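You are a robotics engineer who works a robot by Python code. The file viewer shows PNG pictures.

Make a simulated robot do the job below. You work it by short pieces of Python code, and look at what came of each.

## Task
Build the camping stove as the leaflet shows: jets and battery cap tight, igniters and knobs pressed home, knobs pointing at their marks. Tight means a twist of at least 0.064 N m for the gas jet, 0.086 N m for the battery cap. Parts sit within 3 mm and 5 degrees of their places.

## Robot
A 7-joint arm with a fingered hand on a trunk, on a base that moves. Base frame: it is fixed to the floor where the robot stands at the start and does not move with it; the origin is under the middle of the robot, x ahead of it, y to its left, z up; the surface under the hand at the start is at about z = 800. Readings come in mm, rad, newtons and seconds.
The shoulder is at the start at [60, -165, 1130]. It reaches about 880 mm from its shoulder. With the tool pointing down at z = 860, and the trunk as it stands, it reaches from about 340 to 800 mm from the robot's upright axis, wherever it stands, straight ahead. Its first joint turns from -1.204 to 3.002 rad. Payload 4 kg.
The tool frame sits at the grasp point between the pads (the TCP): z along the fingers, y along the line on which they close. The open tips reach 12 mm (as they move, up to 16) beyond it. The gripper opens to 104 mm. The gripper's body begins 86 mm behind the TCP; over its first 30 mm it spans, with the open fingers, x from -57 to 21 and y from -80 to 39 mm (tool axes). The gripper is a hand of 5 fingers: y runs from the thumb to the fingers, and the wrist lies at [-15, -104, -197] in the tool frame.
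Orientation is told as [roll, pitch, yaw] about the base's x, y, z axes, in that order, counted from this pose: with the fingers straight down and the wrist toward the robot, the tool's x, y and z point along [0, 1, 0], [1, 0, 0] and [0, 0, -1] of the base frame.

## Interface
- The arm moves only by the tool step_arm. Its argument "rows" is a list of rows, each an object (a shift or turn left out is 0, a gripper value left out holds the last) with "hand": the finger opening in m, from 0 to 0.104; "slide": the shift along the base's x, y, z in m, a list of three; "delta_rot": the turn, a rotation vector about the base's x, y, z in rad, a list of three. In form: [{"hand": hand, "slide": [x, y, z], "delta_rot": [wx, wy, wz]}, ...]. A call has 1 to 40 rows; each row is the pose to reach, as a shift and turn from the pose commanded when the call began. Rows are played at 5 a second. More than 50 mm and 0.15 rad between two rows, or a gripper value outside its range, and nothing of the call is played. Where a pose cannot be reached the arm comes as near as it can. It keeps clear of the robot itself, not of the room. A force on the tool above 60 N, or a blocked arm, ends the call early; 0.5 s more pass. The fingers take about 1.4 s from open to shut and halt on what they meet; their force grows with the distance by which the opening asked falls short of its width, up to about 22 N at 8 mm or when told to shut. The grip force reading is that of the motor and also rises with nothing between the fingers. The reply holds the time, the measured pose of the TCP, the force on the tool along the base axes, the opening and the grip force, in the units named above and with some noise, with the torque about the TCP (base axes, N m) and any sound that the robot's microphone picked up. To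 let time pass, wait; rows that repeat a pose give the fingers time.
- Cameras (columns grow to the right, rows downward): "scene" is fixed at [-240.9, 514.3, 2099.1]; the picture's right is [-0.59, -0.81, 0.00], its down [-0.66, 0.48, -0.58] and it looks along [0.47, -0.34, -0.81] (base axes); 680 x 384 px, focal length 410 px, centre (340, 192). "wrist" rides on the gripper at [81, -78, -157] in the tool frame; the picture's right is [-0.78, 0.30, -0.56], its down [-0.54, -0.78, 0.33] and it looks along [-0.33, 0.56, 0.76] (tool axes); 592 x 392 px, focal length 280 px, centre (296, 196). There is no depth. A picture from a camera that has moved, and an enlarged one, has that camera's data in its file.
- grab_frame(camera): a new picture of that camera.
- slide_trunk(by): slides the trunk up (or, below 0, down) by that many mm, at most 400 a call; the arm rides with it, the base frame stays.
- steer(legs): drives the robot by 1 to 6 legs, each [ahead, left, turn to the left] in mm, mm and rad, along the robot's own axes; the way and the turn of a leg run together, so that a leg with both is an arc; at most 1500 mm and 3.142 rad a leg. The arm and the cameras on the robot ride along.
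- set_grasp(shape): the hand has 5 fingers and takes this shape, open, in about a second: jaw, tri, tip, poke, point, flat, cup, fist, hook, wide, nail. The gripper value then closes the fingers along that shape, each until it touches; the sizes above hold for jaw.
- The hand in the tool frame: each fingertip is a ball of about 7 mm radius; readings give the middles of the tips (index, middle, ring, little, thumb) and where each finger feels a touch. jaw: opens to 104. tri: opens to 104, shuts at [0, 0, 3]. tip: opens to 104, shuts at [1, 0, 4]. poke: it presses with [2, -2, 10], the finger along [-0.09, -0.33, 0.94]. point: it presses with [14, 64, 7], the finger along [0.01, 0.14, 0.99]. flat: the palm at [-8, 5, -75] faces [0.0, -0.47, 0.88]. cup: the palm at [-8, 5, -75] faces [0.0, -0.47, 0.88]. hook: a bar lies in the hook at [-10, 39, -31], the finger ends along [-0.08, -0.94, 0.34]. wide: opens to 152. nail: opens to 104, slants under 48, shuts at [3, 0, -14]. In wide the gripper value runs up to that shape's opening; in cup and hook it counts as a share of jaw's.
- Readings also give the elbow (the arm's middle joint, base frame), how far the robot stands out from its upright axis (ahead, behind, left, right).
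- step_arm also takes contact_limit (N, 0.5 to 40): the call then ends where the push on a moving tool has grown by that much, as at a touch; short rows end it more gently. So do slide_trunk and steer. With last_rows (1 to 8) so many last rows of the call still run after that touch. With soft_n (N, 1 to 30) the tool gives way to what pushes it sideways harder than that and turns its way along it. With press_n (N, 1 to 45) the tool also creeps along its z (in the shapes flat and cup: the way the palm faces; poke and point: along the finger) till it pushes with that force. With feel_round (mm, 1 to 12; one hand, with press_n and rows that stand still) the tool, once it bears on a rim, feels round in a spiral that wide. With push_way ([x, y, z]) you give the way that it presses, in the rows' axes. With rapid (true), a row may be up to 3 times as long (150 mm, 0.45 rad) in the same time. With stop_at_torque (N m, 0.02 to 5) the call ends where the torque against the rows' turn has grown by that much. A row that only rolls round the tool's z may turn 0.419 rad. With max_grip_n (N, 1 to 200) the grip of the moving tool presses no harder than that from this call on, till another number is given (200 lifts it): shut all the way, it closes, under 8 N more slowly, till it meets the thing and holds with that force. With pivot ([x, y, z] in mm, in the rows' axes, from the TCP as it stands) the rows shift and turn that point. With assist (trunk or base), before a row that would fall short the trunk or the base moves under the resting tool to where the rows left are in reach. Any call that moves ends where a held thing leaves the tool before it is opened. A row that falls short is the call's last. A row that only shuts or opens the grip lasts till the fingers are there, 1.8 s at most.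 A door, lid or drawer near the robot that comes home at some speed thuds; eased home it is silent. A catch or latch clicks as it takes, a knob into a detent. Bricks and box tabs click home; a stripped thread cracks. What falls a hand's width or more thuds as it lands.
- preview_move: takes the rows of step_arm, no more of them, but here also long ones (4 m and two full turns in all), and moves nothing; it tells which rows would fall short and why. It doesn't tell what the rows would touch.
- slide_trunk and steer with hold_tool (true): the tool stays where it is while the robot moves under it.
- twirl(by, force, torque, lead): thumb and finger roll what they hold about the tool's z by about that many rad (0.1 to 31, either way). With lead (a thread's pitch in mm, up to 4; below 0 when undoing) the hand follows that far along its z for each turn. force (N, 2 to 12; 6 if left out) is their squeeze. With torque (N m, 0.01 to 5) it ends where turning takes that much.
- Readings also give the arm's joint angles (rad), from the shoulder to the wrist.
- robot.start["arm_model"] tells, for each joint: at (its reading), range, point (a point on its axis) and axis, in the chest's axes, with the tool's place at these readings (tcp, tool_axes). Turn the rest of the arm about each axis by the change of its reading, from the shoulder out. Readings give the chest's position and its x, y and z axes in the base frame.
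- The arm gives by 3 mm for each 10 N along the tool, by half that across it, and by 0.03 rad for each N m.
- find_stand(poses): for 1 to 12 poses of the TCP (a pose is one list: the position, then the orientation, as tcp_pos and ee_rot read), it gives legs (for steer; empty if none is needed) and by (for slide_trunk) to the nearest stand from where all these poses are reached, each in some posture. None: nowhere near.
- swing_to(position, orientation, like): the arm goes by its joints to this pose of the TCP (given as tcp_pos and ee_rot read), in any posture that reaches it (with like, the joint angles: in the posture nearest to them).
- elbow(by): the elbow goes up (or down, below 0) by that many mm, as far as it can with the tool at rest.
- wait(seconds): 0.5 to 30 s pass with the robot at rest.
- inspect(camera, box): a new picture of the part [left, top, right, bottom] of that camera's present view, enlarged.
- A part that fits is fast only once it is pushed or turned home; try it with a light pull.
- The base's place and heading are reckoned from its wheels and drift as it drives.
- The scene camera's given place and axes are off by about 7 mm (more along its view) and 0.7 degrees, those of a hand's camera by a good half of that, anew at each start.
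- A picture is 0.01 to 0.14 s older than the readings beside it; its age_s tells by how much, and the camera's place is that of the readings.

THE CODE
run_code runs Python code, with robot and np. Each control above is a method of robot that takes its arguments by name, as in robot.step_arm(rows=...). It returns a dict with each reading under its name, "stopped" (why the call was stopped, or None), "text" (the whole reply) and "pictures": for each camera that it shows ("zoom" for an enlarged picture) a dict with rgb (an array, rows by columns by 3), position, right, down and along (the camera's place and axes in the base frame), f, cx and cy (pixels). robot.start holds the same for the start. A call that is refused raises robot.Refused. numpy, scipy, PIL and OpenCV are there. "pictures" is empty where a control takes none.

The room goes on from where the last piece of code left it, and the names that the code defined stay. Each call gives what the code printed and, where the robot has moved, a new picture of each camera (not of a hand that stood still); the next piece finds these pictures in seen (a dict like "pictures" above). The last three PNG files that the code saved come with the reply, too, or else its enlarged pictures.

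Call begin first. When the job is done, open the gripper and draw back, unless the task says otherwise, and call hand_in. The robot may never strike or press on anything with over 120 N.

Request:
begin()

```text
The code runs in /workdir/runs/start0.
time: 0.0
tcp_pos: [481.9, -200.8, 1111.3]
ee_rot: [0.001, 0.002, 0.0]
ft_force: [-1.1, 0.5, -0.1]
torque: [0.01, -0.02, 0.02]
width: 104.0
gripper_force: 0.0
shape: jaw
fingertips: [[6.1, 57.8, 3.2], [-11.4, 58.8, 4.0], [-27.7, 59.1, -0.3], [-43.3, 57.0, -19.0], [0.3, -58.5, 1.2]]
joint angles: [-0.216, 2.307, 0.501, 2.093, 1.773, -0.935, 0.937]
elbow: [128.5, -411.3, 1354.9]
trunk travel left (down, up): [-625.0, 285.0]
robot x, y, heading: [-2.4, -3.4, 0.004]
stands out: [558.0, 240.0, 240.0, 495.0]
chest position: [1.4, -2.6, 1130.8]
chest axes: [[1.0, 0.0, -0.0016], [0.0, 1.0, 0.0029], [0.0016, -0.0029, 1.0]]
at 0 s; pictures: scene, wrist
```

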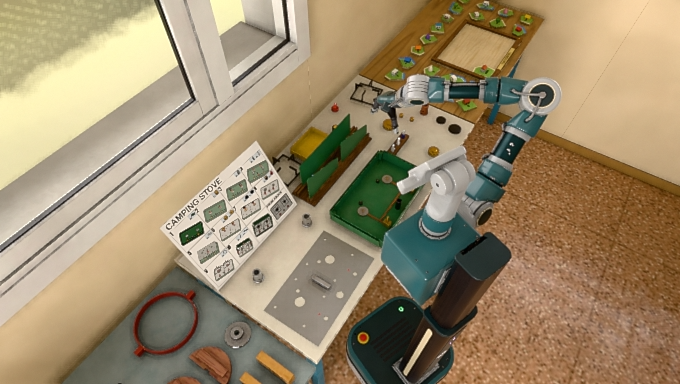

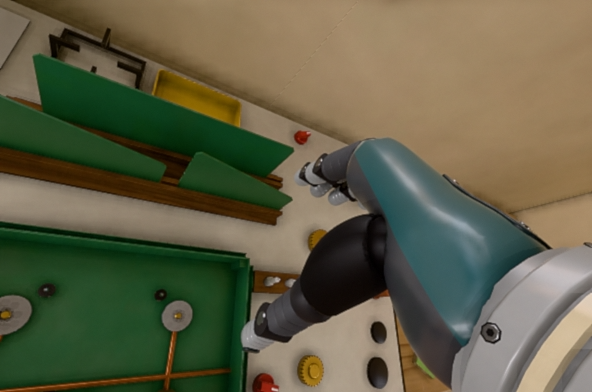

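```python
from PIL import Image
import json
print({k:(v if k!='pictures' else None) for k,v in robot.start.items()})
r=robot.inspect(camera='scene',box=[155,135,305,295]); z=r['pictures']['zoom']; print(z['rgb'].shape); Image.fromarray(z['rgb']).save('a.png')
r=robot.inspect(camera='scene',box=[320,70,480,200]); z=r['pictures']['zoom']; Image.fromarray(z['rgb']).save('b.png')
r=robot.inspect(camera='scene',box=[230,150,430,360]); z=r['pictures']['zoom']; Image.fromarray(z['rgb']).save('c.png')
```

```text
{'stopped': None, 'text': 'time: 0.0\ntcp_pos: [481.9, -200.8, 1111.3]\nee_rot: [0.001, 0.002, 0.0]\nft_force: [-1.1, 0.5, -0.1]\ntorque: [0.01, -0.02, 0.02]\nwidth: 104.0\ngripper_force: 0.0\nshape: jaw\nfingertips: [[6.1, 57.8, 3.2], [-11.4, 58.8, 4.0], [-27.7, 59.1, -0.3], [-43.3, 57.0, -19.0], [0.3, -58.5, 1.2]]\njoint angles: [-0.216, 2.307, 0.501, 2.093, 1.773, -0.935, 0.937]\nelbow: [128.5, -411.3, 1354.9]\ntrunk travel left (down, up): [-625.0, 285.0]\nrobot x, y, heading: [-2.4, -3.4, 0.004]\nstands out: [558.0, 240.0, 240.0, 495.0]\nchest position: [1.4, -2.6, 1130.8]\nchest axes: [[1.0, 0.0, -0.0016], [0.0, 1.0, 0.0029], [0.0016, -0.0029, 1.0]]', 'time': 0.0, 'tcp_pos': [481.9, -200.8, 1111.3], 'ee_rot': [0.001, 0.002, 0.0], 'ft_force': [-1.1, 0.5, -0.1], 'torque': [0.01, -0.02, 0.02], 'width': 104.0, 'gripper_force': 0.0, 'shape': 'jaw', 'fingertips': [[6.1, 57.8, 3.2], [-11.4, 58.8, 4.0], [-27.7, 59.1, -0.3], [-43.3, 57.0, -19.0], [0.3, -58.5, 1.2]], 'joint angles': [-0.216, 2.307, 0.501, 2.093, 1.773, -0.935, 0.937], 'elbow': [128.5, -411.3, 1354.9], 'trunk travel left (down, up)': [-625.0, 285.0], 'robot x, y, heading': [-2.4, -3.4, 0.004], 'stands out': [558.0, 240.0, 240.0, 495.0], 'chest position': [1.4, -2.6, 1130.8], 'chest axes': [[1.0, 0.0, -0.0016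], [0.0, 1.0, 0.0029], [0.0016, -0.0029, 1.0]], 'pictures': None, 'arm_model': {'at': [-0.21677, 2.30698, 0.50091, 2.09178, 1.77343, -0.93462, 0.93724], 'range': [[-1.15192, 2.96706], [-0.40143, 2.56563], [-2.56563, 2.56563], [0.03491, 2.51327], [-2.86234, 2.86234], [-2.00713, 2.00713], [-3.00197, 3.00197]], 'point': [[58.2, -91.7, 0.3], [58.2, -161.7, 0.5], [72.8, -237.1, 67.6], [125.6, -406.6, 227.4], [212.9, -349.8, 221.0], [373.5, -208.8, 179.9], [406.6, -209.0, 136.0]], 'axis': [[0.0, -1.0, 0.0029], [-0.9769, 0.0006, 0.2135], [0.1434, -0.7391, 0.6581], [-0.3304, 0.5911, 0.7358], [0.7377, 0.648, -0.1893], [0.6431, -0.5894, 0.4888], [0.6034, -0.003, -0.7975]], 'slides': [False, False, False, False, False, False, False], 'tcp': [478.3, -194.6, -17.2], 'tool_axes': [[-0.0007, 1.0, -0.0044], [1.0, 0.0007, 0.0019], [0.0019, -0.0044, -1.0]]}}
(384, 680, 3)
at 0 s; pictures: a.png, b.png, c.png
```

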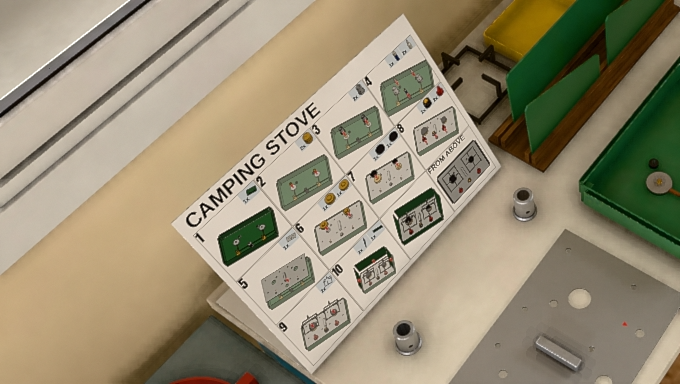

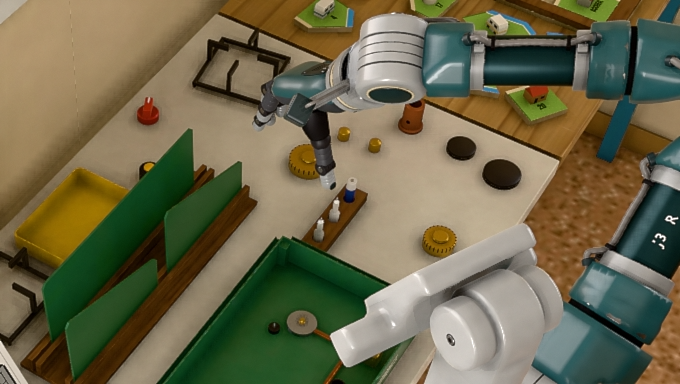

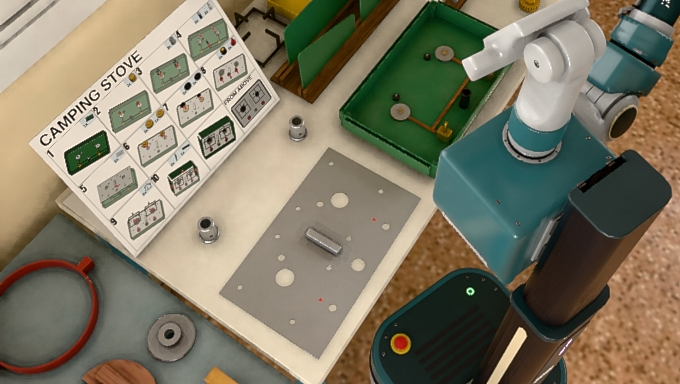

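```python
import cv2, time
from scipy.spatial.transform import Rotation as Rot
def zoom(cam,box,name=None):
    r=robot.inspect(camera=cam,box=[int(b) for b in box]); z=r['pictures']['zoom']
    if name: Image.fromarray(z['rgb']).save(name)
    return z
def ray(p,u,v):
    d=np.array(p['along'])+np.array(p['right'])*(u-p['cx'])/p['f']+np.array(p['down'])*(v-p['cy'])/p['f']
    return np.array(p['position'],float),d/np.linalg.norm(d)
def onz(p,u,v,z):
    o,d=ray(p,u,v); return o+d*(z-o[2])/d[2]
def proj(p,X):
    d=np.array(X,float)-np.array(p['position']); w=d@np.array(p['along'])
    return np.stack([p['cx']+p['f']*(d@np.array(p['right']))/w,p['cy']+p['f']*(d@np.array(p['down']))/w],-1)
S0=robot.start['pictures']['scene']
print({k:v for k,v in S0.items() if k!='rgb'})
z=zoom('scene',[155,135,305,295]); print({k:v for k,v in z.items() if k!='rgb'})
# mosaics at 6x
def big(cam,box,sc=6):
    # stitch tiles
    p=robot.grab_frame(camera=cam)['pictures'][cam]
    H,W=p['rgb'].shape[:2]
    tw,th=int(W/sc),int(H/sc)
    l,t,r_,b=box
    out=np.zeros((int((b-t)*sc),int((r_-l)*sc),3),np.uint8)
    q=dict(p); q['f']=p['f']*sc; q['cx']=(p['cx']-l)*sc; q['cy']=(p['cy']-t)*sc
    y=t
    while y<b:
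        x=l
        while x<r_:
            x0=min(x,W-tw); y0=min(y,H-th)
            z=zoom(cam,[x0,y0,x0+tw,y0+th])
            Rz=np.array([z['right'],z['down'],z['along']]); Rq=np.array([q['right'],q['down'],q['along']])
            Kz=np.array([[z['f'],0,z['cx']],[0,z['f'],z['cy']],[0,0,1]]);Kq=np.array([[q['f'],0,q['cx']],[0,q['f'],q['cy']],[0,0,1]])
            Hm=Kq@Rq@Rz.T@np.linalg.inv(Kz)
            w=cv2.warpPerspective(z['rgb'],Hm,(out.shape[1],out.shape[0]),flags=cv2.INTER_CUBIC,borderMode=cv2.BORDER_REPLICATE)
            m=cv2.warpPerspective(np.ones(z['rgb'].shape[:2],np.uint8),Hm,(out.shape[1],out.shape[0]),flags=cv2.INTER_NEAREST)>0
            out[m]=w[m]
            x+=tw-2
        y+=th-2
    q['rgb']=out
    return q
t0=time.time()
L=big('scene',[155,135,305,295]); Image.fromarray(L['rgb']).save('a.png'); print(time.time()-t0)
```

```text
{'position': array([-240.9,  514.3, 2099.1]), 'right': array([-0.5896, -0.8077,  0.    ]), 'down': array([-0.6572,  0.4797, -0.5814]), 'along': array([ 0.4696, -0.3428, -0.8136]), 'f': 410.5, 'cx': 340.0, 'cy': 192.0, 'age_s': 0.017}
{'position': array([-240.9,  514.3, 2099.1]), 'right': array([-0.5896, -0.8077,  0.    ]), 'down': array([-0.6572,  0.4797, -0.5814]), 'along': array([ 0.4696, -0.3428, -0.8136]), 'f': 985.3, 'cx': 604.0, 'cy': 136.8, 'age_s': 0.017}
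4.334156513214111
at 0 s; pictures: a.png
```

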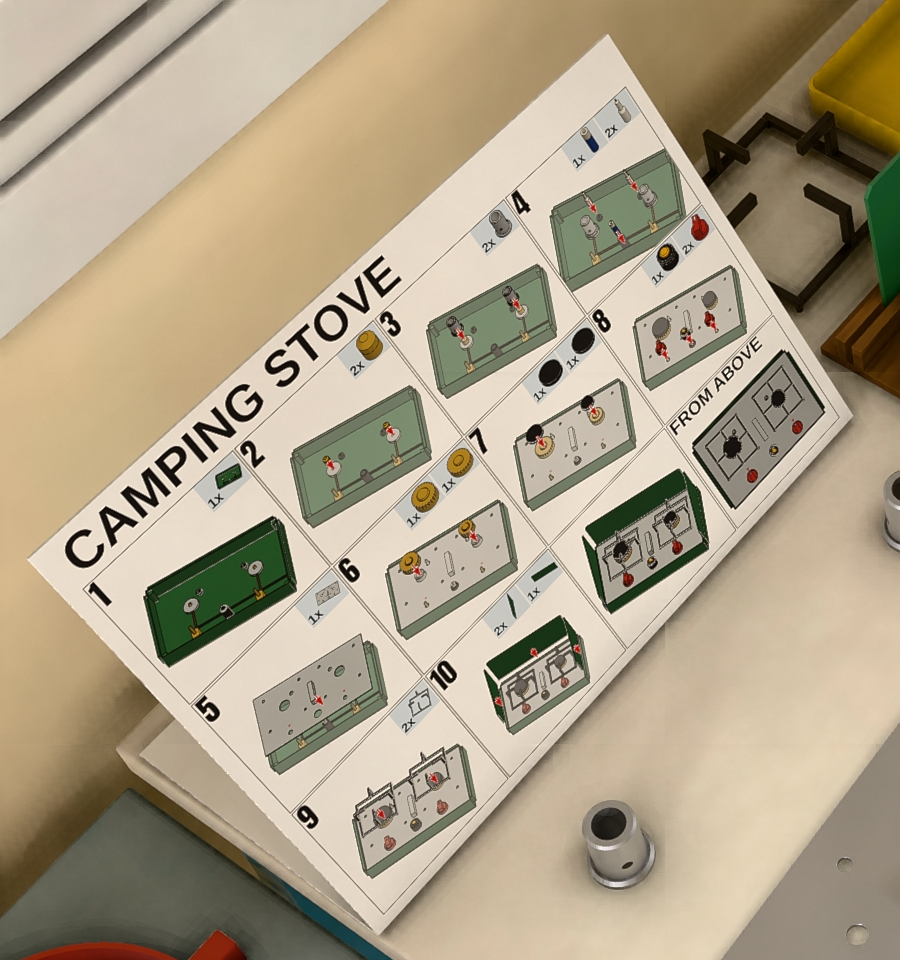

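```python
A=big('scene',[265,70,475,215]); Image.fromarray(A['rgb']).save('a.png')
B=big('scene',[235,145,430,360],5); Image.fromarray(B['rgb']).save('b.png')
for nm,uv in dict(tube1=(307,224),tube2=(257,279),plate_c=(322,282),case=(372,200),red1=(335,109),caps=(455,129),corner=(475,124),cornerFL=(318,362),cornerBR=(358,75),cornerBL=(176,260)).items():
    print(nm,onz(S0,*uv,800).round(0))
```

```text
tube1 [464. 151. 800.]
tube2 [382. 406. 800.]
plate_c [244. 235. 800.]
case [ 406. -110.  800.]
red1 [ 897. -288.  800.]
caps [ 486. -638.  800.]
corner [ 456. -732.  800.]
cornerFL [ 41. 390. 800.]
cornerBR [1024. -518.  800.]
cornerBL [610. 599. 800.]
at 0 s; pictures: a.png, b.png
```

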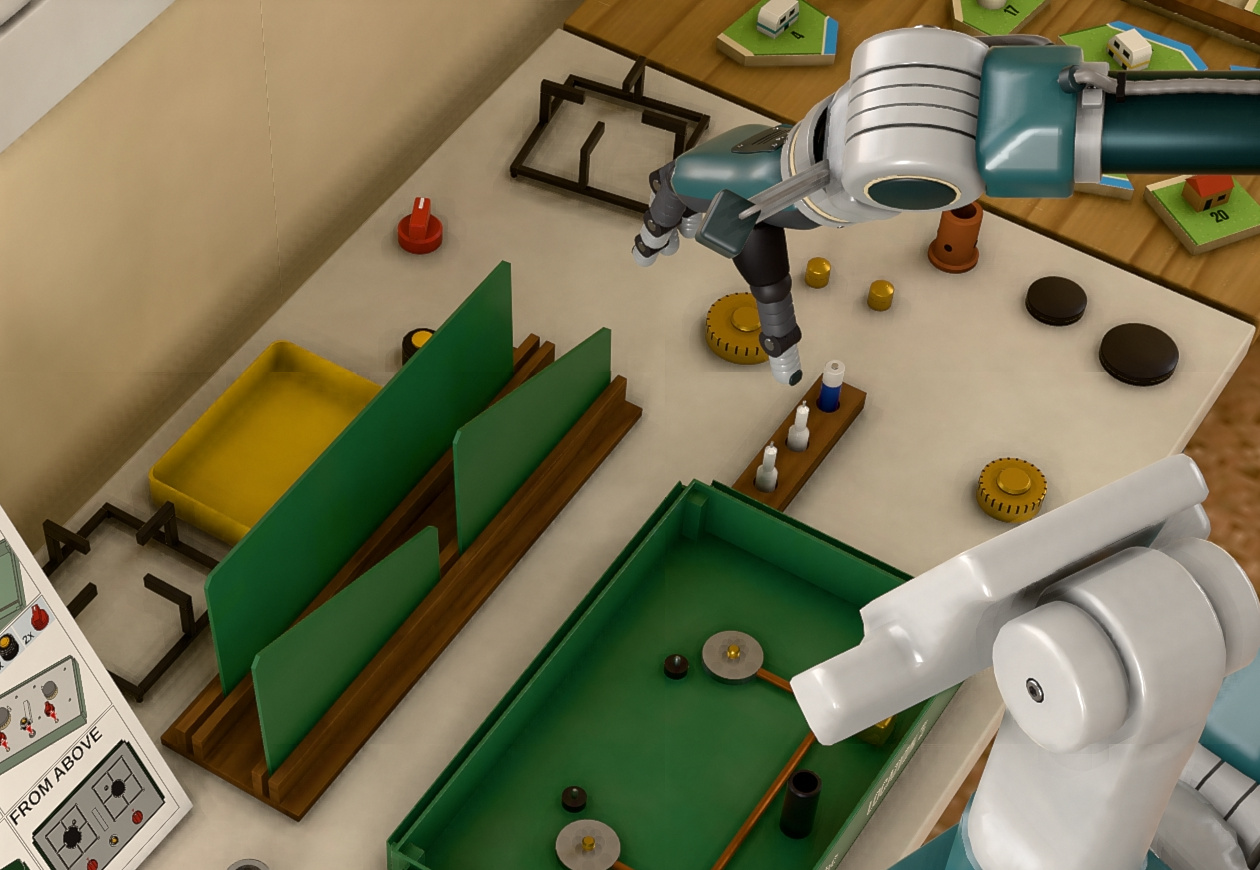

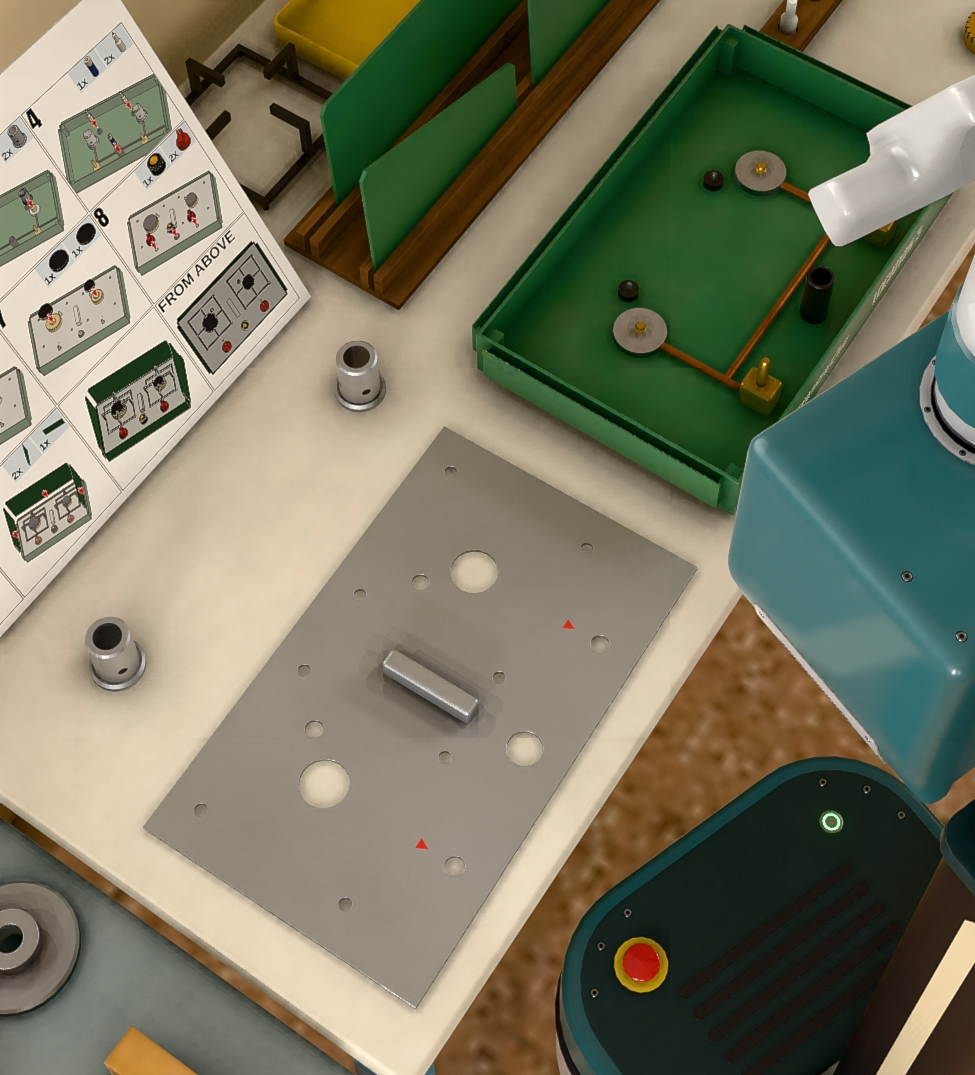

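```python
lib = r'''
import numpy as np, cv2, time, pickle
from PIL import Image, ImageDraw
from scipy.spatial.transform import Rotation as Rot
np.set_printoptions(precision=2,suppress=True,linewidth=160)
R0=np.array([[0,1,0],[1,0,0],[0,0,-1]],float).T
def Rof(e): return Rot.from_euler('xyz',e).as_matrix()@R0
def Eof(R): return Rot.from_matrix(R@R0.T).as_euler('xyz')
def Ryaw(y): return Rof([0,0,y])
ST={}
def upd(r):
    if 'tcp_pos' in r:
        ST['r']=r; ST['p']=np.array(r['tcp_pos'],float); ST['R']=Rof(r['ee_rot'])
    return r
def show(r=None,tag=''):
    r=r or ST['r']
    print(tag,'t',r.get('time'),'p',r['tcp_pos'],'e',r['ee_rot'],'F',r['ft_force'],'T',r['torque'],'w',r['width'],'g',r['gripper_force'],'stop:',r['stopped'])
    known=('time','tcp_pos','ee_rot','ft_force','torque','width','gripper_force','shape','fingertips','joint angles','elbow','trunk travel','robot x','stands out','chest')
    for l in r['text'].split('\n'):
        if not l.startswith(known): print('    |',l)
def mkrows(dp,dR,step=40,astep=0.12,hand=None,n=None):
    rv=Rot.from_matrix(dR).as_rotvec()
    n=n or int(max(1,np.ceil(np.linalg.norm(dp)/step),np.ceil(np.linalg.norm(rv)/astep)))
    rows=[]
    for i in range(1,n+1):
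        row={'slide':[float(x) for x in dp*i/n/1000],'delta_rot':[float(x) for x in rv*i/n]}
        if hand is not None: row['hand']=hand/1000
        rows.append(row)
    return rows
def goto(p=None,R=None,step=40,astep=0.12,hand=None,quiet=False,hold=0,**kw):
    p=ST['p'] if p is None else np.array(p,float)
    dR=np.eye(3) if R is None else R@ST['R'].T
    rows=mkrows(p-ST['p'],dR,step,astep,hand)
    rows+= [dict(rows[-1]) for _ in range(hold)]
    assert len(rows)<=40,len(rows)
    r=upd(robot.step_arm(rows=rows,**kw))
    if not quiet or r['stopped']: show(r)
    return r
def rel(d,rv=(0,0,0),step=40,astep=0.12,hand=None,quiet=False,hold=0,n=None,**kw):
    rows=mkrows(np.array(d,float),Rot.from_rotvec(rv).as_matrix(),step,astep,hand,n)
    rows+= [dict(rows[-1]) for _ in range(hold)]
    r=upd(robot.step_arm(rows=rows,**kw))
    if not quiet or r['stopped']: show(r)
    return r
def prev(p,R):
    rows=mkrows(np.array(p,float)-ST['p'],R@ST['R'].T,step=45,astep=0.14)
    return robot.preview_move(rows=rows[:40])
'''
open('lib.py','w').write(lib); exec(lib)
upd(robot.start)
print(list(robot.start['pictures']['wrist'].keys()))
for nm,p,y in [('knobL',(340,-50,860),0.35),('case',(406,-110,830),0.35),('red1',(897,-288,815),0),('grate',(850,-500,815),0),('tube2',(382,406,830),1.0),('plate',(244,235,815),1.92),('caps',(486,-638,810),0)]:
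    print(nm,prev(p,Ryaw(y))['text'])
    print(robot.find_stand(poses=[list(p)+[0,0,y]])['text'])
```

```text
['position', 'right', 'down', 'along', 'f', 'cx', 'cy', 'age_s', 'rgb']
knobL would fall short: row 5, 6, 7, 8 (row 5: joint 4 at its end (1 is at the shoulder); short by 17.0 mm and 0.017 rad; the last pose is in reach with the trunk moved by 100.0 mm; with assist the robot looks for a place from which the rows are in reach)
fingertips at the last pose, as now bent (base frame): [[391.0, -24.0, 857.0], [398.0, -39.0, 856.0], [404.0, -55.0, 860.0], [407.0, -70.0, 879.0], [283.0, -69.0, 857.0]]
legs: []
by: 100.0
case every row is in reach
fingertips at the last pose, as now bent (base frame): [[457.0, -84.0, 827.0], [464.0, -99.0, 826.0], [470.0, -115.0, 830.0], [473.0, -130.0, 849.0], [349.0, -129.0, 827.0]]
legs: []
by: 0.0
red1 would fall short: row 8, 9, 10, 11, 12 (row 8: joint 1, 2 at its end (1 is at the shoulder); short by 31.0 mm and 0.0 rad; no clear posture reaches the last pose from here; it does with the base 200.0 mm ahead and 0.0 to the left; with assist the robot looks for a place from which the rows are in reach)
fingertips at the last pose, as now bent (base frame): [[954.0, -281.0, 812.0], [955.0, -298.0, 811.0], [955.0, -315.0, 815.0], [953.0, -330.0, 834.0], [837.0, -287.0, 812.0]]
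legs: [[225.0, -150.0, 0.0]]
by: 0.0
grate would fall short: row 9, 10, 11, 12, 13 (row 9: joint 1, 2, 5 at its end (1 is at the shoulder); short by 13.0 mm and 0.0 rad; no clear posture reaches the last pose from here; it does with the base 200.0 mm ahead and 0.0 to the left; with assist the robot looks for a place from which the rows are in reach)
fingertips at the last pose, as now bent (base frame): [[907.0, -493.0, 812.0], [908.0, -510.0, 811.0], [908.0, -527.0, 815.0], [906.0, -542.0, 834.0], [790.0, -499.0, 812.0]]
legs: [[225.0, -150.0, 0.0]]
by: 0.0
tube2 would fall short: row 7, 8, 9, 10, 11, 12, 13, 14, 15, 16 (row 7: joint 1, 2 at its end (1 is at the shoulder); short by 33.0 mm and 0.052 rad; no clear posture reaches the last pose from here; it does with the base 71.0 mm ahead and 71.0 to the left; it does with the tool turned by [0.14, 0.227, 0.0] rad about the base axes; with assist the robot looks for a place from which the rows are in reach)
fingertips at the last pose, as now bent (base frame): [[407.0, 459.0, 827.0], [422.0, 451.0, 826.0], [436.0, 441.0, 830.0], [448.0, 432.0, 849.0], [349.0, 357.0, 827.0]]
legs: [[0.0, 75.0, 0.0]]
by: 0.0
plate would fall short: row 9, 10, 11, 12, 13, 14 (row 9: joint 1, 2 at its end (1 is at the shoulder); short by 19.0 mm and 0.052 rad; another posture of the arm reaches the last pose; with assist the robot looks for a place from which the rows are in reach)
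fingertips at the last pose, as now bent (base frame): [[217.0, 288.0, 812.0], [233.0, 295.0, 811.0], [249.0, 301.0, 815.0], [264.0, 304.0, 834.0], [263.0, 181.0, 812.0]]
legs: []
by: 0.0
caps every row is in reach
fingertips at the last pose, as now bent (base frame): [[543.0, -631.0, 807.0], [544.0, -648.0, 806.0], [544.0, -665.0, 810.0], [542.0, -680.0, 829.0], [426.0, -637.0, 807.0]]
legs: [[75.0, -75.0, 0.0]]
by: 0.0
at 0 s; pictures: scene, wrist
```

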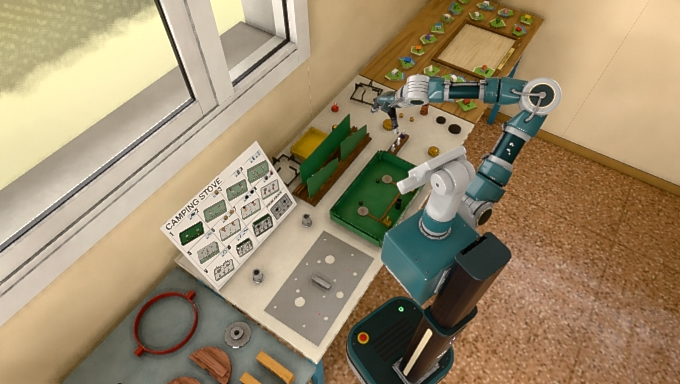

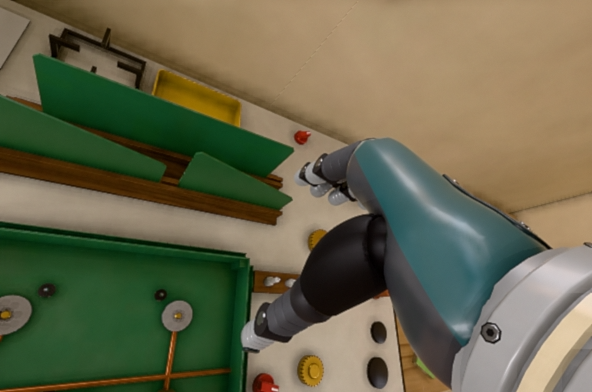

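```python
r=upd(robot.steer(legs=[[-110,-100,0],[0,0,0.35]])); print(r['text'])
```

```text
time: 2.8
tcp_pos: [412.0, -125.9, 1110.6]
ee_rot: [0.002, 0.0, 0.346]
ft_force: [0.0, -0.2, 0.3]
torque: [0.03, 0.01, -0.01]
width: 103.7
gripper_force: 0.0
shape: jaw
fingertips: [[6.1, 57.8, 3.2], [-11.4, 58.8, 4.0], [-27.7, 59.1, -0.3], [-43.3, 57.0, -19.0], [0.3, -58.5, 1.2]]
joint angles: [-0.218, 2.306, 0.501, 2.091, 1.775, -0.935, 0.935]
elbow: [147.4, -445.5, 1357.7]
trunk travel left (down, up): [-625.0, 285.0]
robot x, y, heading: [-110.6, -99.2, 0.346]
stands out: [558.0, 240.0, 240.0, 495.0]
chest position: [-107.3, -100.9, 1130.2]
chest axes: [[0.9409, 0.3385, -0.0016], [-0.3385, 0.9409, 0.0029], [0.0025, -0.0022, 1.0]]
at 3 s; pictures: scene, wrist
```

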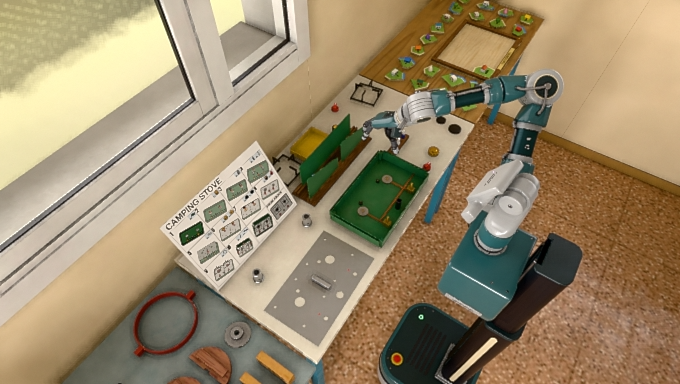

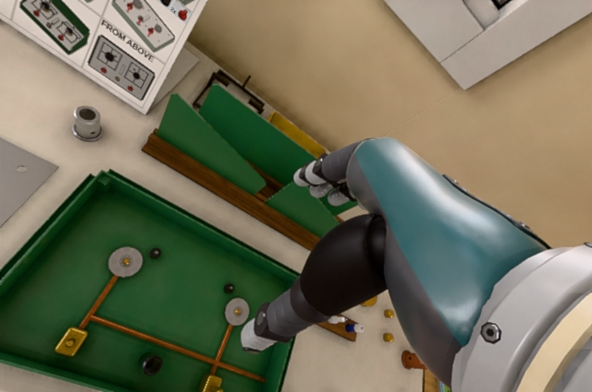

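```python
V={}
def full(name,sc=3,box=(0,0,592,392),save=None):
    q=big('wrist',list(box),sc); q['tp']=ST['p'].copy(); q['tR']=ST['R'].copy(); V[name]=q
    if save: Image.fromarray(q['rgb']).save(save)
    return q
upd(robot.wait(seconds=0.5))
full('s0',2.5,save='a.png')
print(prev((380,110,1100),Ryaw(0.75))['text'])
goto((380,110,1100),Ryaw(0.75))
```

```text
would fall short: row 6 (row 6: joint 2 at its end (1 is at the shoulder); short by 19.0 mm and 0.035 rad; another posture of the arm reaches the last pose; with assist the robot looks for a place from which the rows are in reach)
fingertips at the last pose, as now bent (base frame): [[416.0, 155.0, 1097.0], [428.0, 143.0, 1096.0], [440.0, 130.0, 1100.0], [448.0, 118.0, 1119.0], [334.0, 71.0, 1098.0]]
 t 5.8 p [379.3, 93.1, 1100.1] e [-0.005, 0.0, 0.718] F [-0.7, -1.0, 0.0] T [-0.03, 0.02, 0.04] w 103.7 g 0.1 stop: None
    | out of reach, approached as far as the arm can: row 6 (row 6: joint 1, 2 at its end (1 is at the shoulder); short by 16.0 mm and 0.035 rad)
    | joints allow a turn about the tool's z of: [0.0, -1.047]
at 6 s; pictures: scene, wrist, a.png
```

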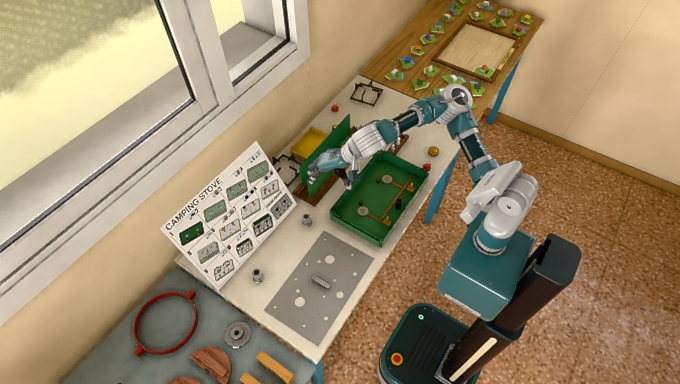

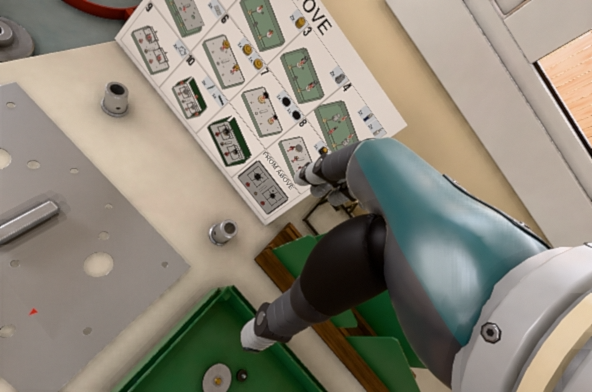

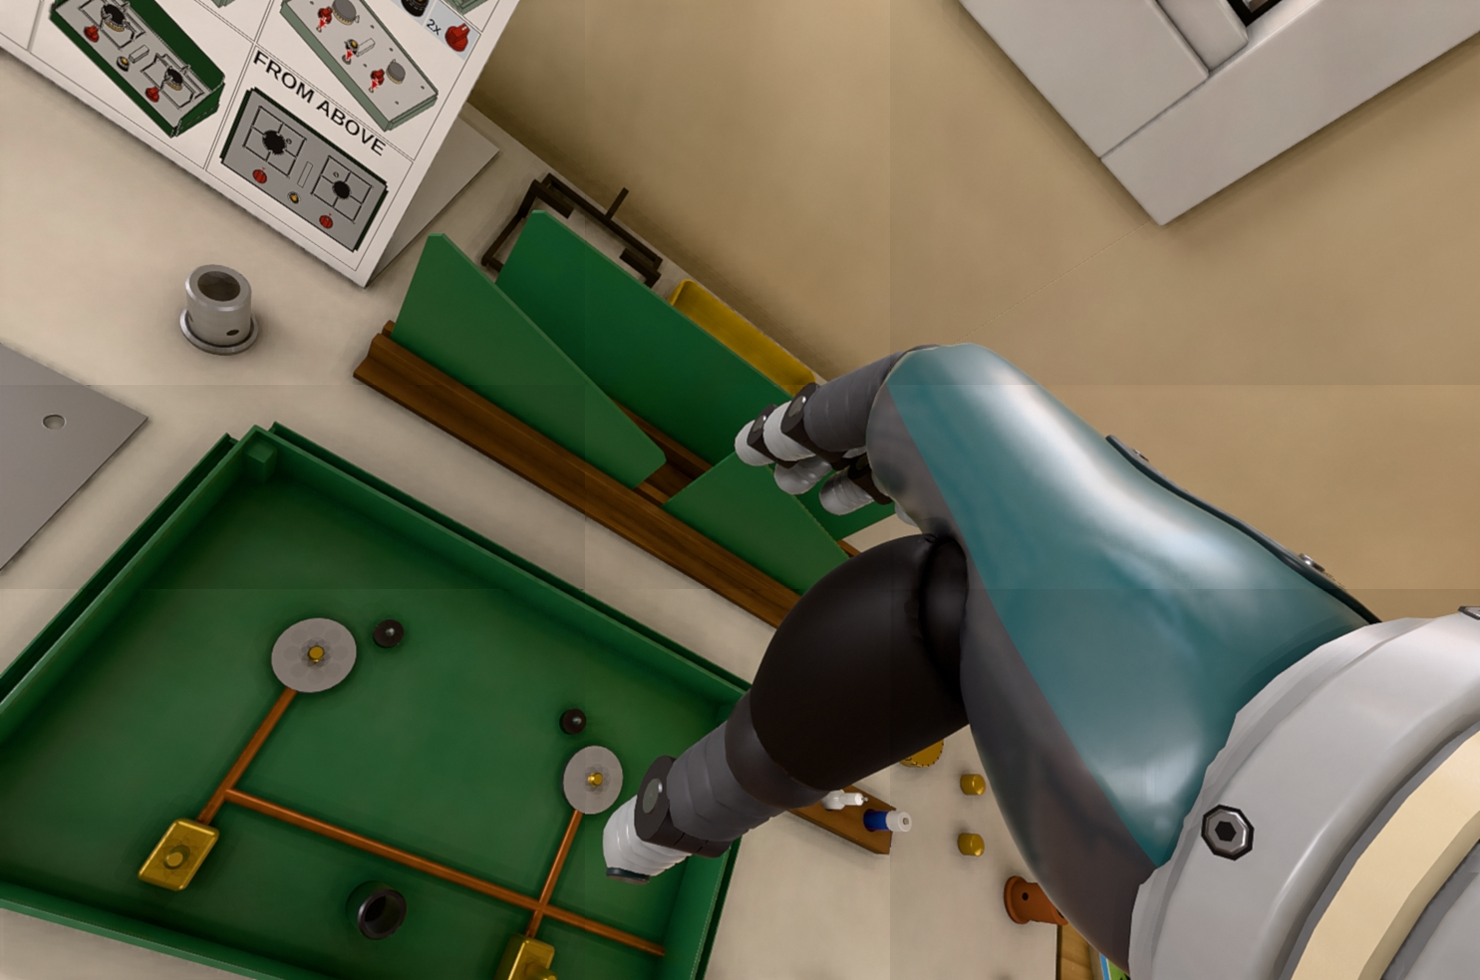

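```python
q=full('leaf',6,(110,0,420,235))
Image.fromarray(q['rgb']).save('a.png')
# rectify scene view
src=np.float32([[27,553],[609,34],[853,418],[380,934]]); dst=np.float32([[0,0],[1600,0],[1600,1130],[0,1130]])
Image.fromarray(cv2.warpPerspective(L['rgb'],cv2.getPerspectiveTransform(src,dst),(1600,1130),flags=cv2.INTER_CUBIC)).save('b.png')
```

```text
at 6 s; pictures: a.png, b.png
```

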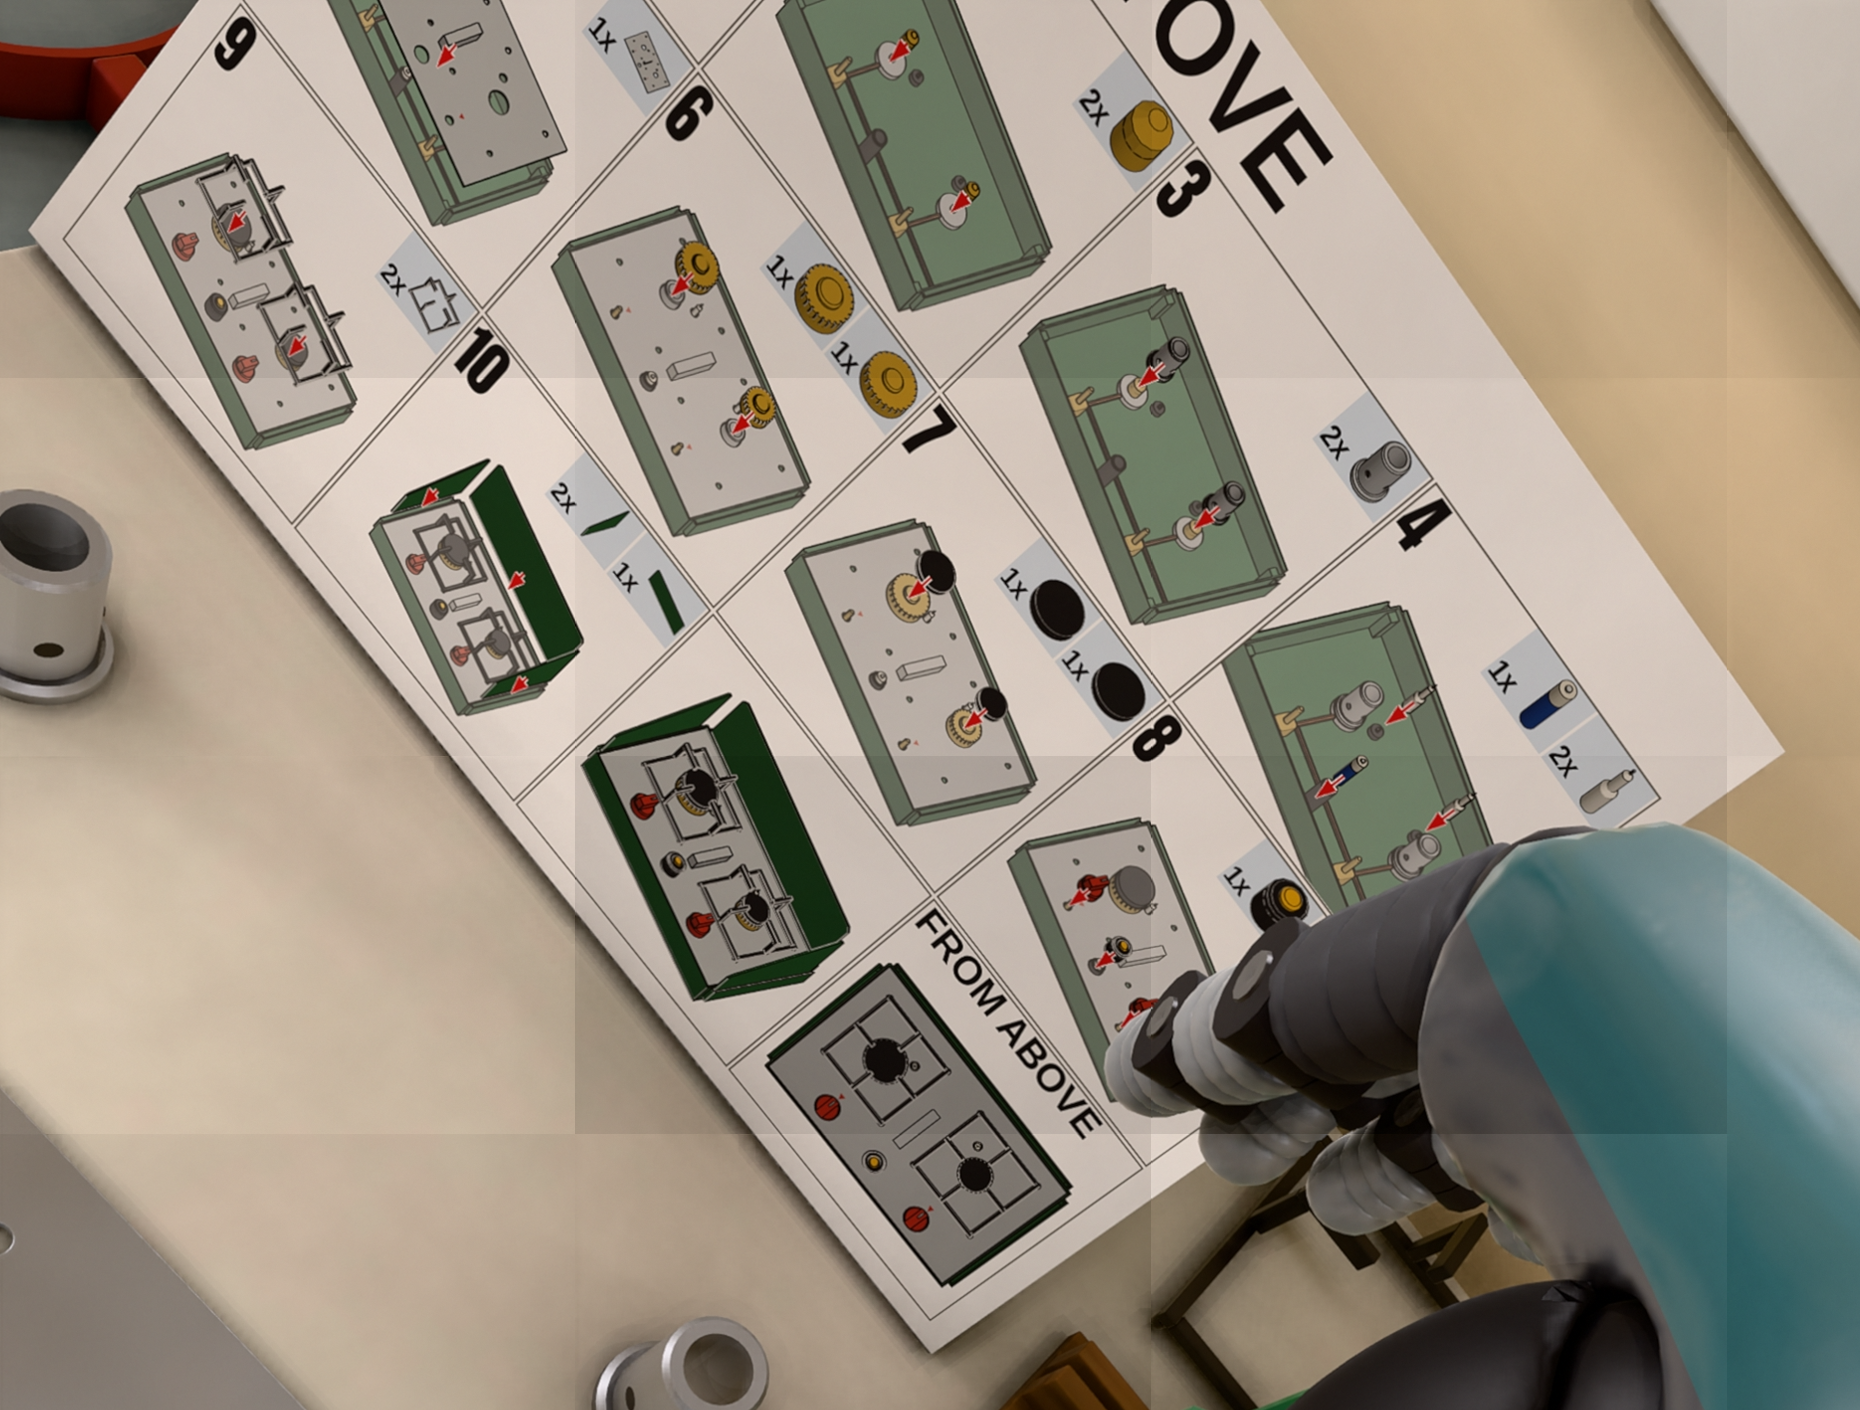

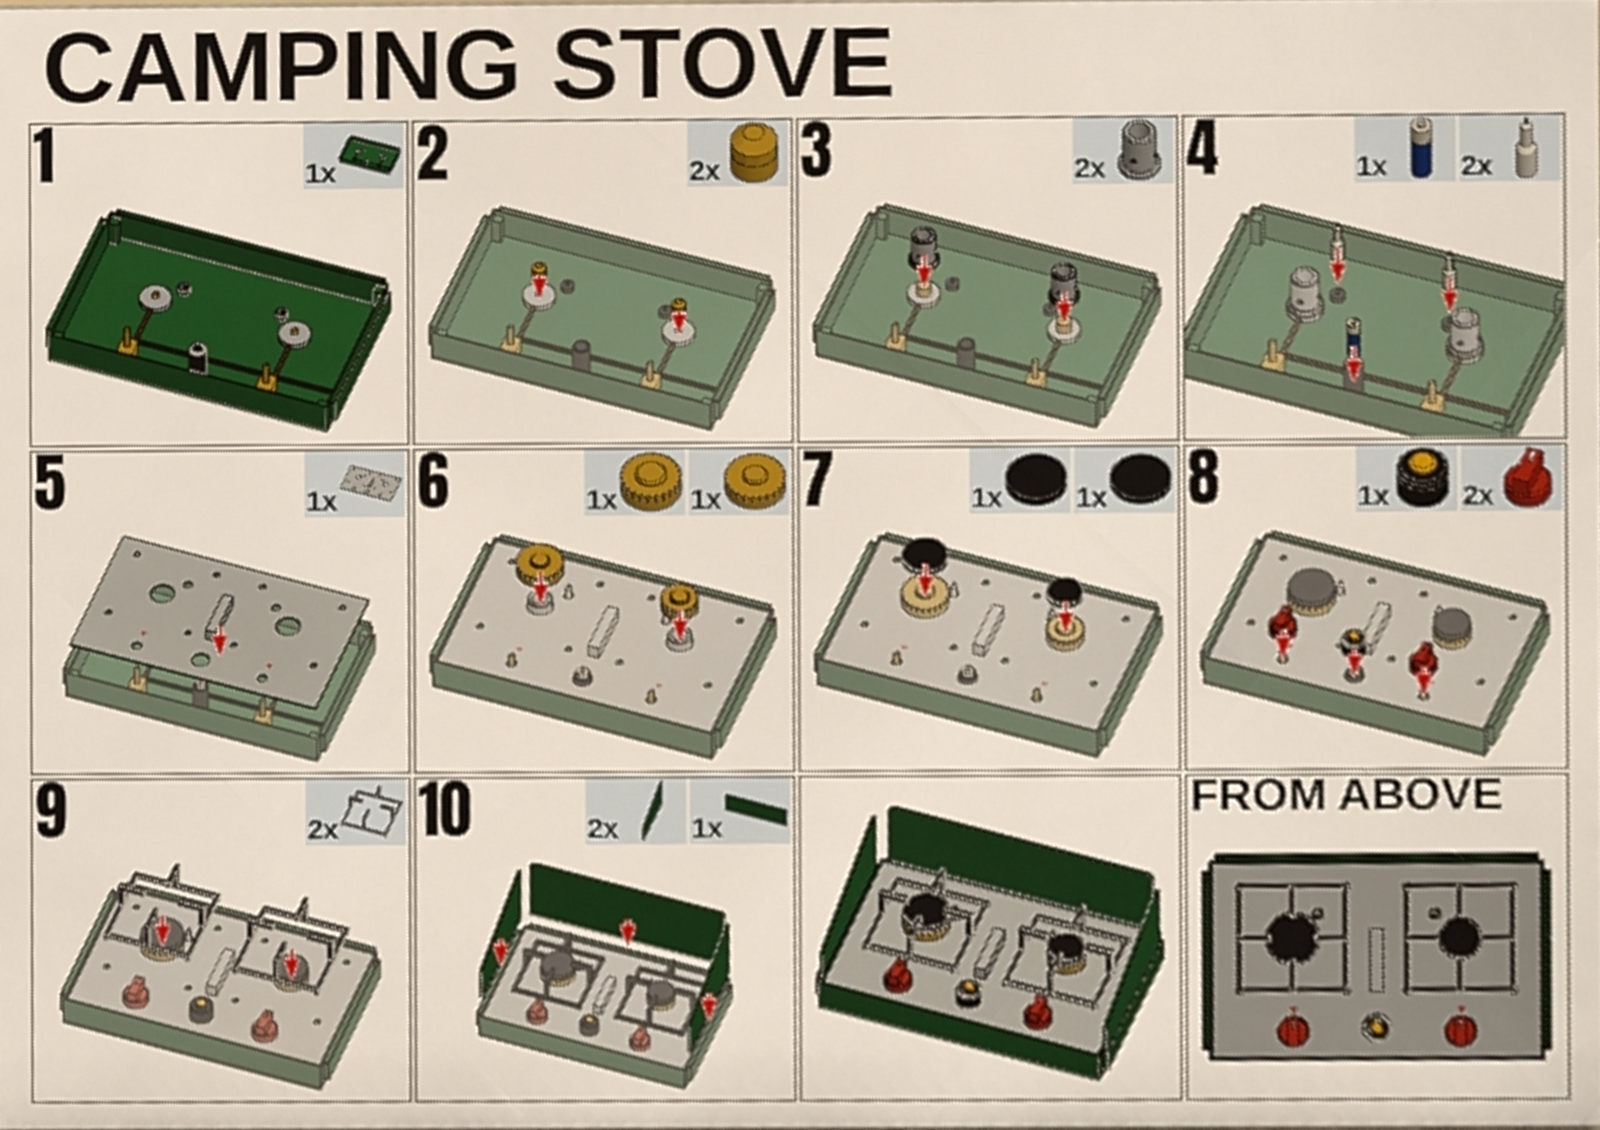

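```python
src=np.float32([[28,231],[932,1354],[1785,751],[1197,148]]); dst=np.float32([[0,1130],[1600,1130],[1600,0],[793,119]])*2
W=cv2.warpPerspective(V['leaf']['rgb'],cv2.getPerspectiveTransform(src,dst),(3200,2260),flags=cv2.INTER_CUBIC)
Image.fromarray(W[1500:2260,1500:3200]).save('a.png'); Image.fromarray(W[200:1560,1500:3200]).save('b.png')
lib2=r'''
AM=robot.start['arm_model']
Q0=np.array(AM['at']); QR=np.array(AM['range']); PT=np.array(AM['point']); AX=np.array(AM['axis']); AX=AX/np.linalg.norm(AX,axis=1)[:,None]
TC=np.array(AM['tcp']); TA=np.array(AM['tool_axes']).T
def fk(q,jac=False):
    R=np.eye(3); t=np.zeros(3); ax=[];pt=[]
    for i in range(7):
        ax.append(R@AX[i]); pt.append(R@PT[i]+t)
        Ri=Rot.from_rotvec(AX[i]*(q[i]-Q0[i])).as_matrix()
        t=t+R@(PT[i]-Ri@PT[i]); R=R@Ri
    p=R@TC+t; Rt=R@TA
    if jac:
        J=np.array([np.r_[np.cross(a,p-b),a*300] for a,b in zip(ax,pt)]).T
        return p,Rt,J,np.array(pt)
    return p,Rt
def chest(r=None):
    r=r or ST['r']
    return np.array(r['chest position']),np.array(r['chest axes']).T
def ik(p,R,q,ch=None,it=60):
    c,C=ch or chest(); p=C.T@(np.array(p,float)-c); R=C.T@R; q=np.array(q,float)
    mid=QR.mean(1); half=(QR[:,1]-QR[:,0])/2
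    for k in range(it):
        pp,RR,J,pt=fk(q,True)
        e=np.r_[p-pp,Rot.from_matrix(R@RR.T).as_rotvec()*300]
        Ji=J.T@np.linalg.inv(J@J.T+np.eye(6)*100)
        s=(q-mid)/half
        dq=Ji@e+((np.eye(7)-np.linalg.pinv(J)@J)@(-0.3*s**7/half) if k<it-10 else 0)
        m=np.abs(dq).max()
        if m>0.3: dq*=0.3/m
        q=np.clip(q+dq,QR[:,0],QR[:,1])
    marg=np.minimum(q-QR[:,0],QR[:,1]-q)
    return q,np.linalg.norm(e),marg.min(),int(marg.argmin())+1,(C@pt.T).T+c
def ok(p,R):
    t=prev(p,R)['text']; g=t.startswith('every row')
    if not g: print('PREVIEW:',t.split('\n')[0])
    return g
def sgo(p,R=None,**kw):
    R_=ST['R'] if R is None else R
    assert ok(p,R_),'not reachable'
    return goto(p,R,**kw)
'''
open('lib2.py','w').write(lib2); exec(lib2)
c,C=chest(); p,R=fk(ST['r']['joint angles']); print(C@p+c,ST['p'],Eof(C@R),ST['r']['ee_rot'],ST['r']['joint angles'])
```

```text
[ 378.22   95.42 1101.59] [ 379.3   93.1 1100.1] [-0.01  0.    0.72] [-0.005, 0.0, 0.718] [-1.126, 2.566, 1.553, 1.848, 1.468, -1.299, 0.962]
at 6 s; pictures: a.png, b.png
```

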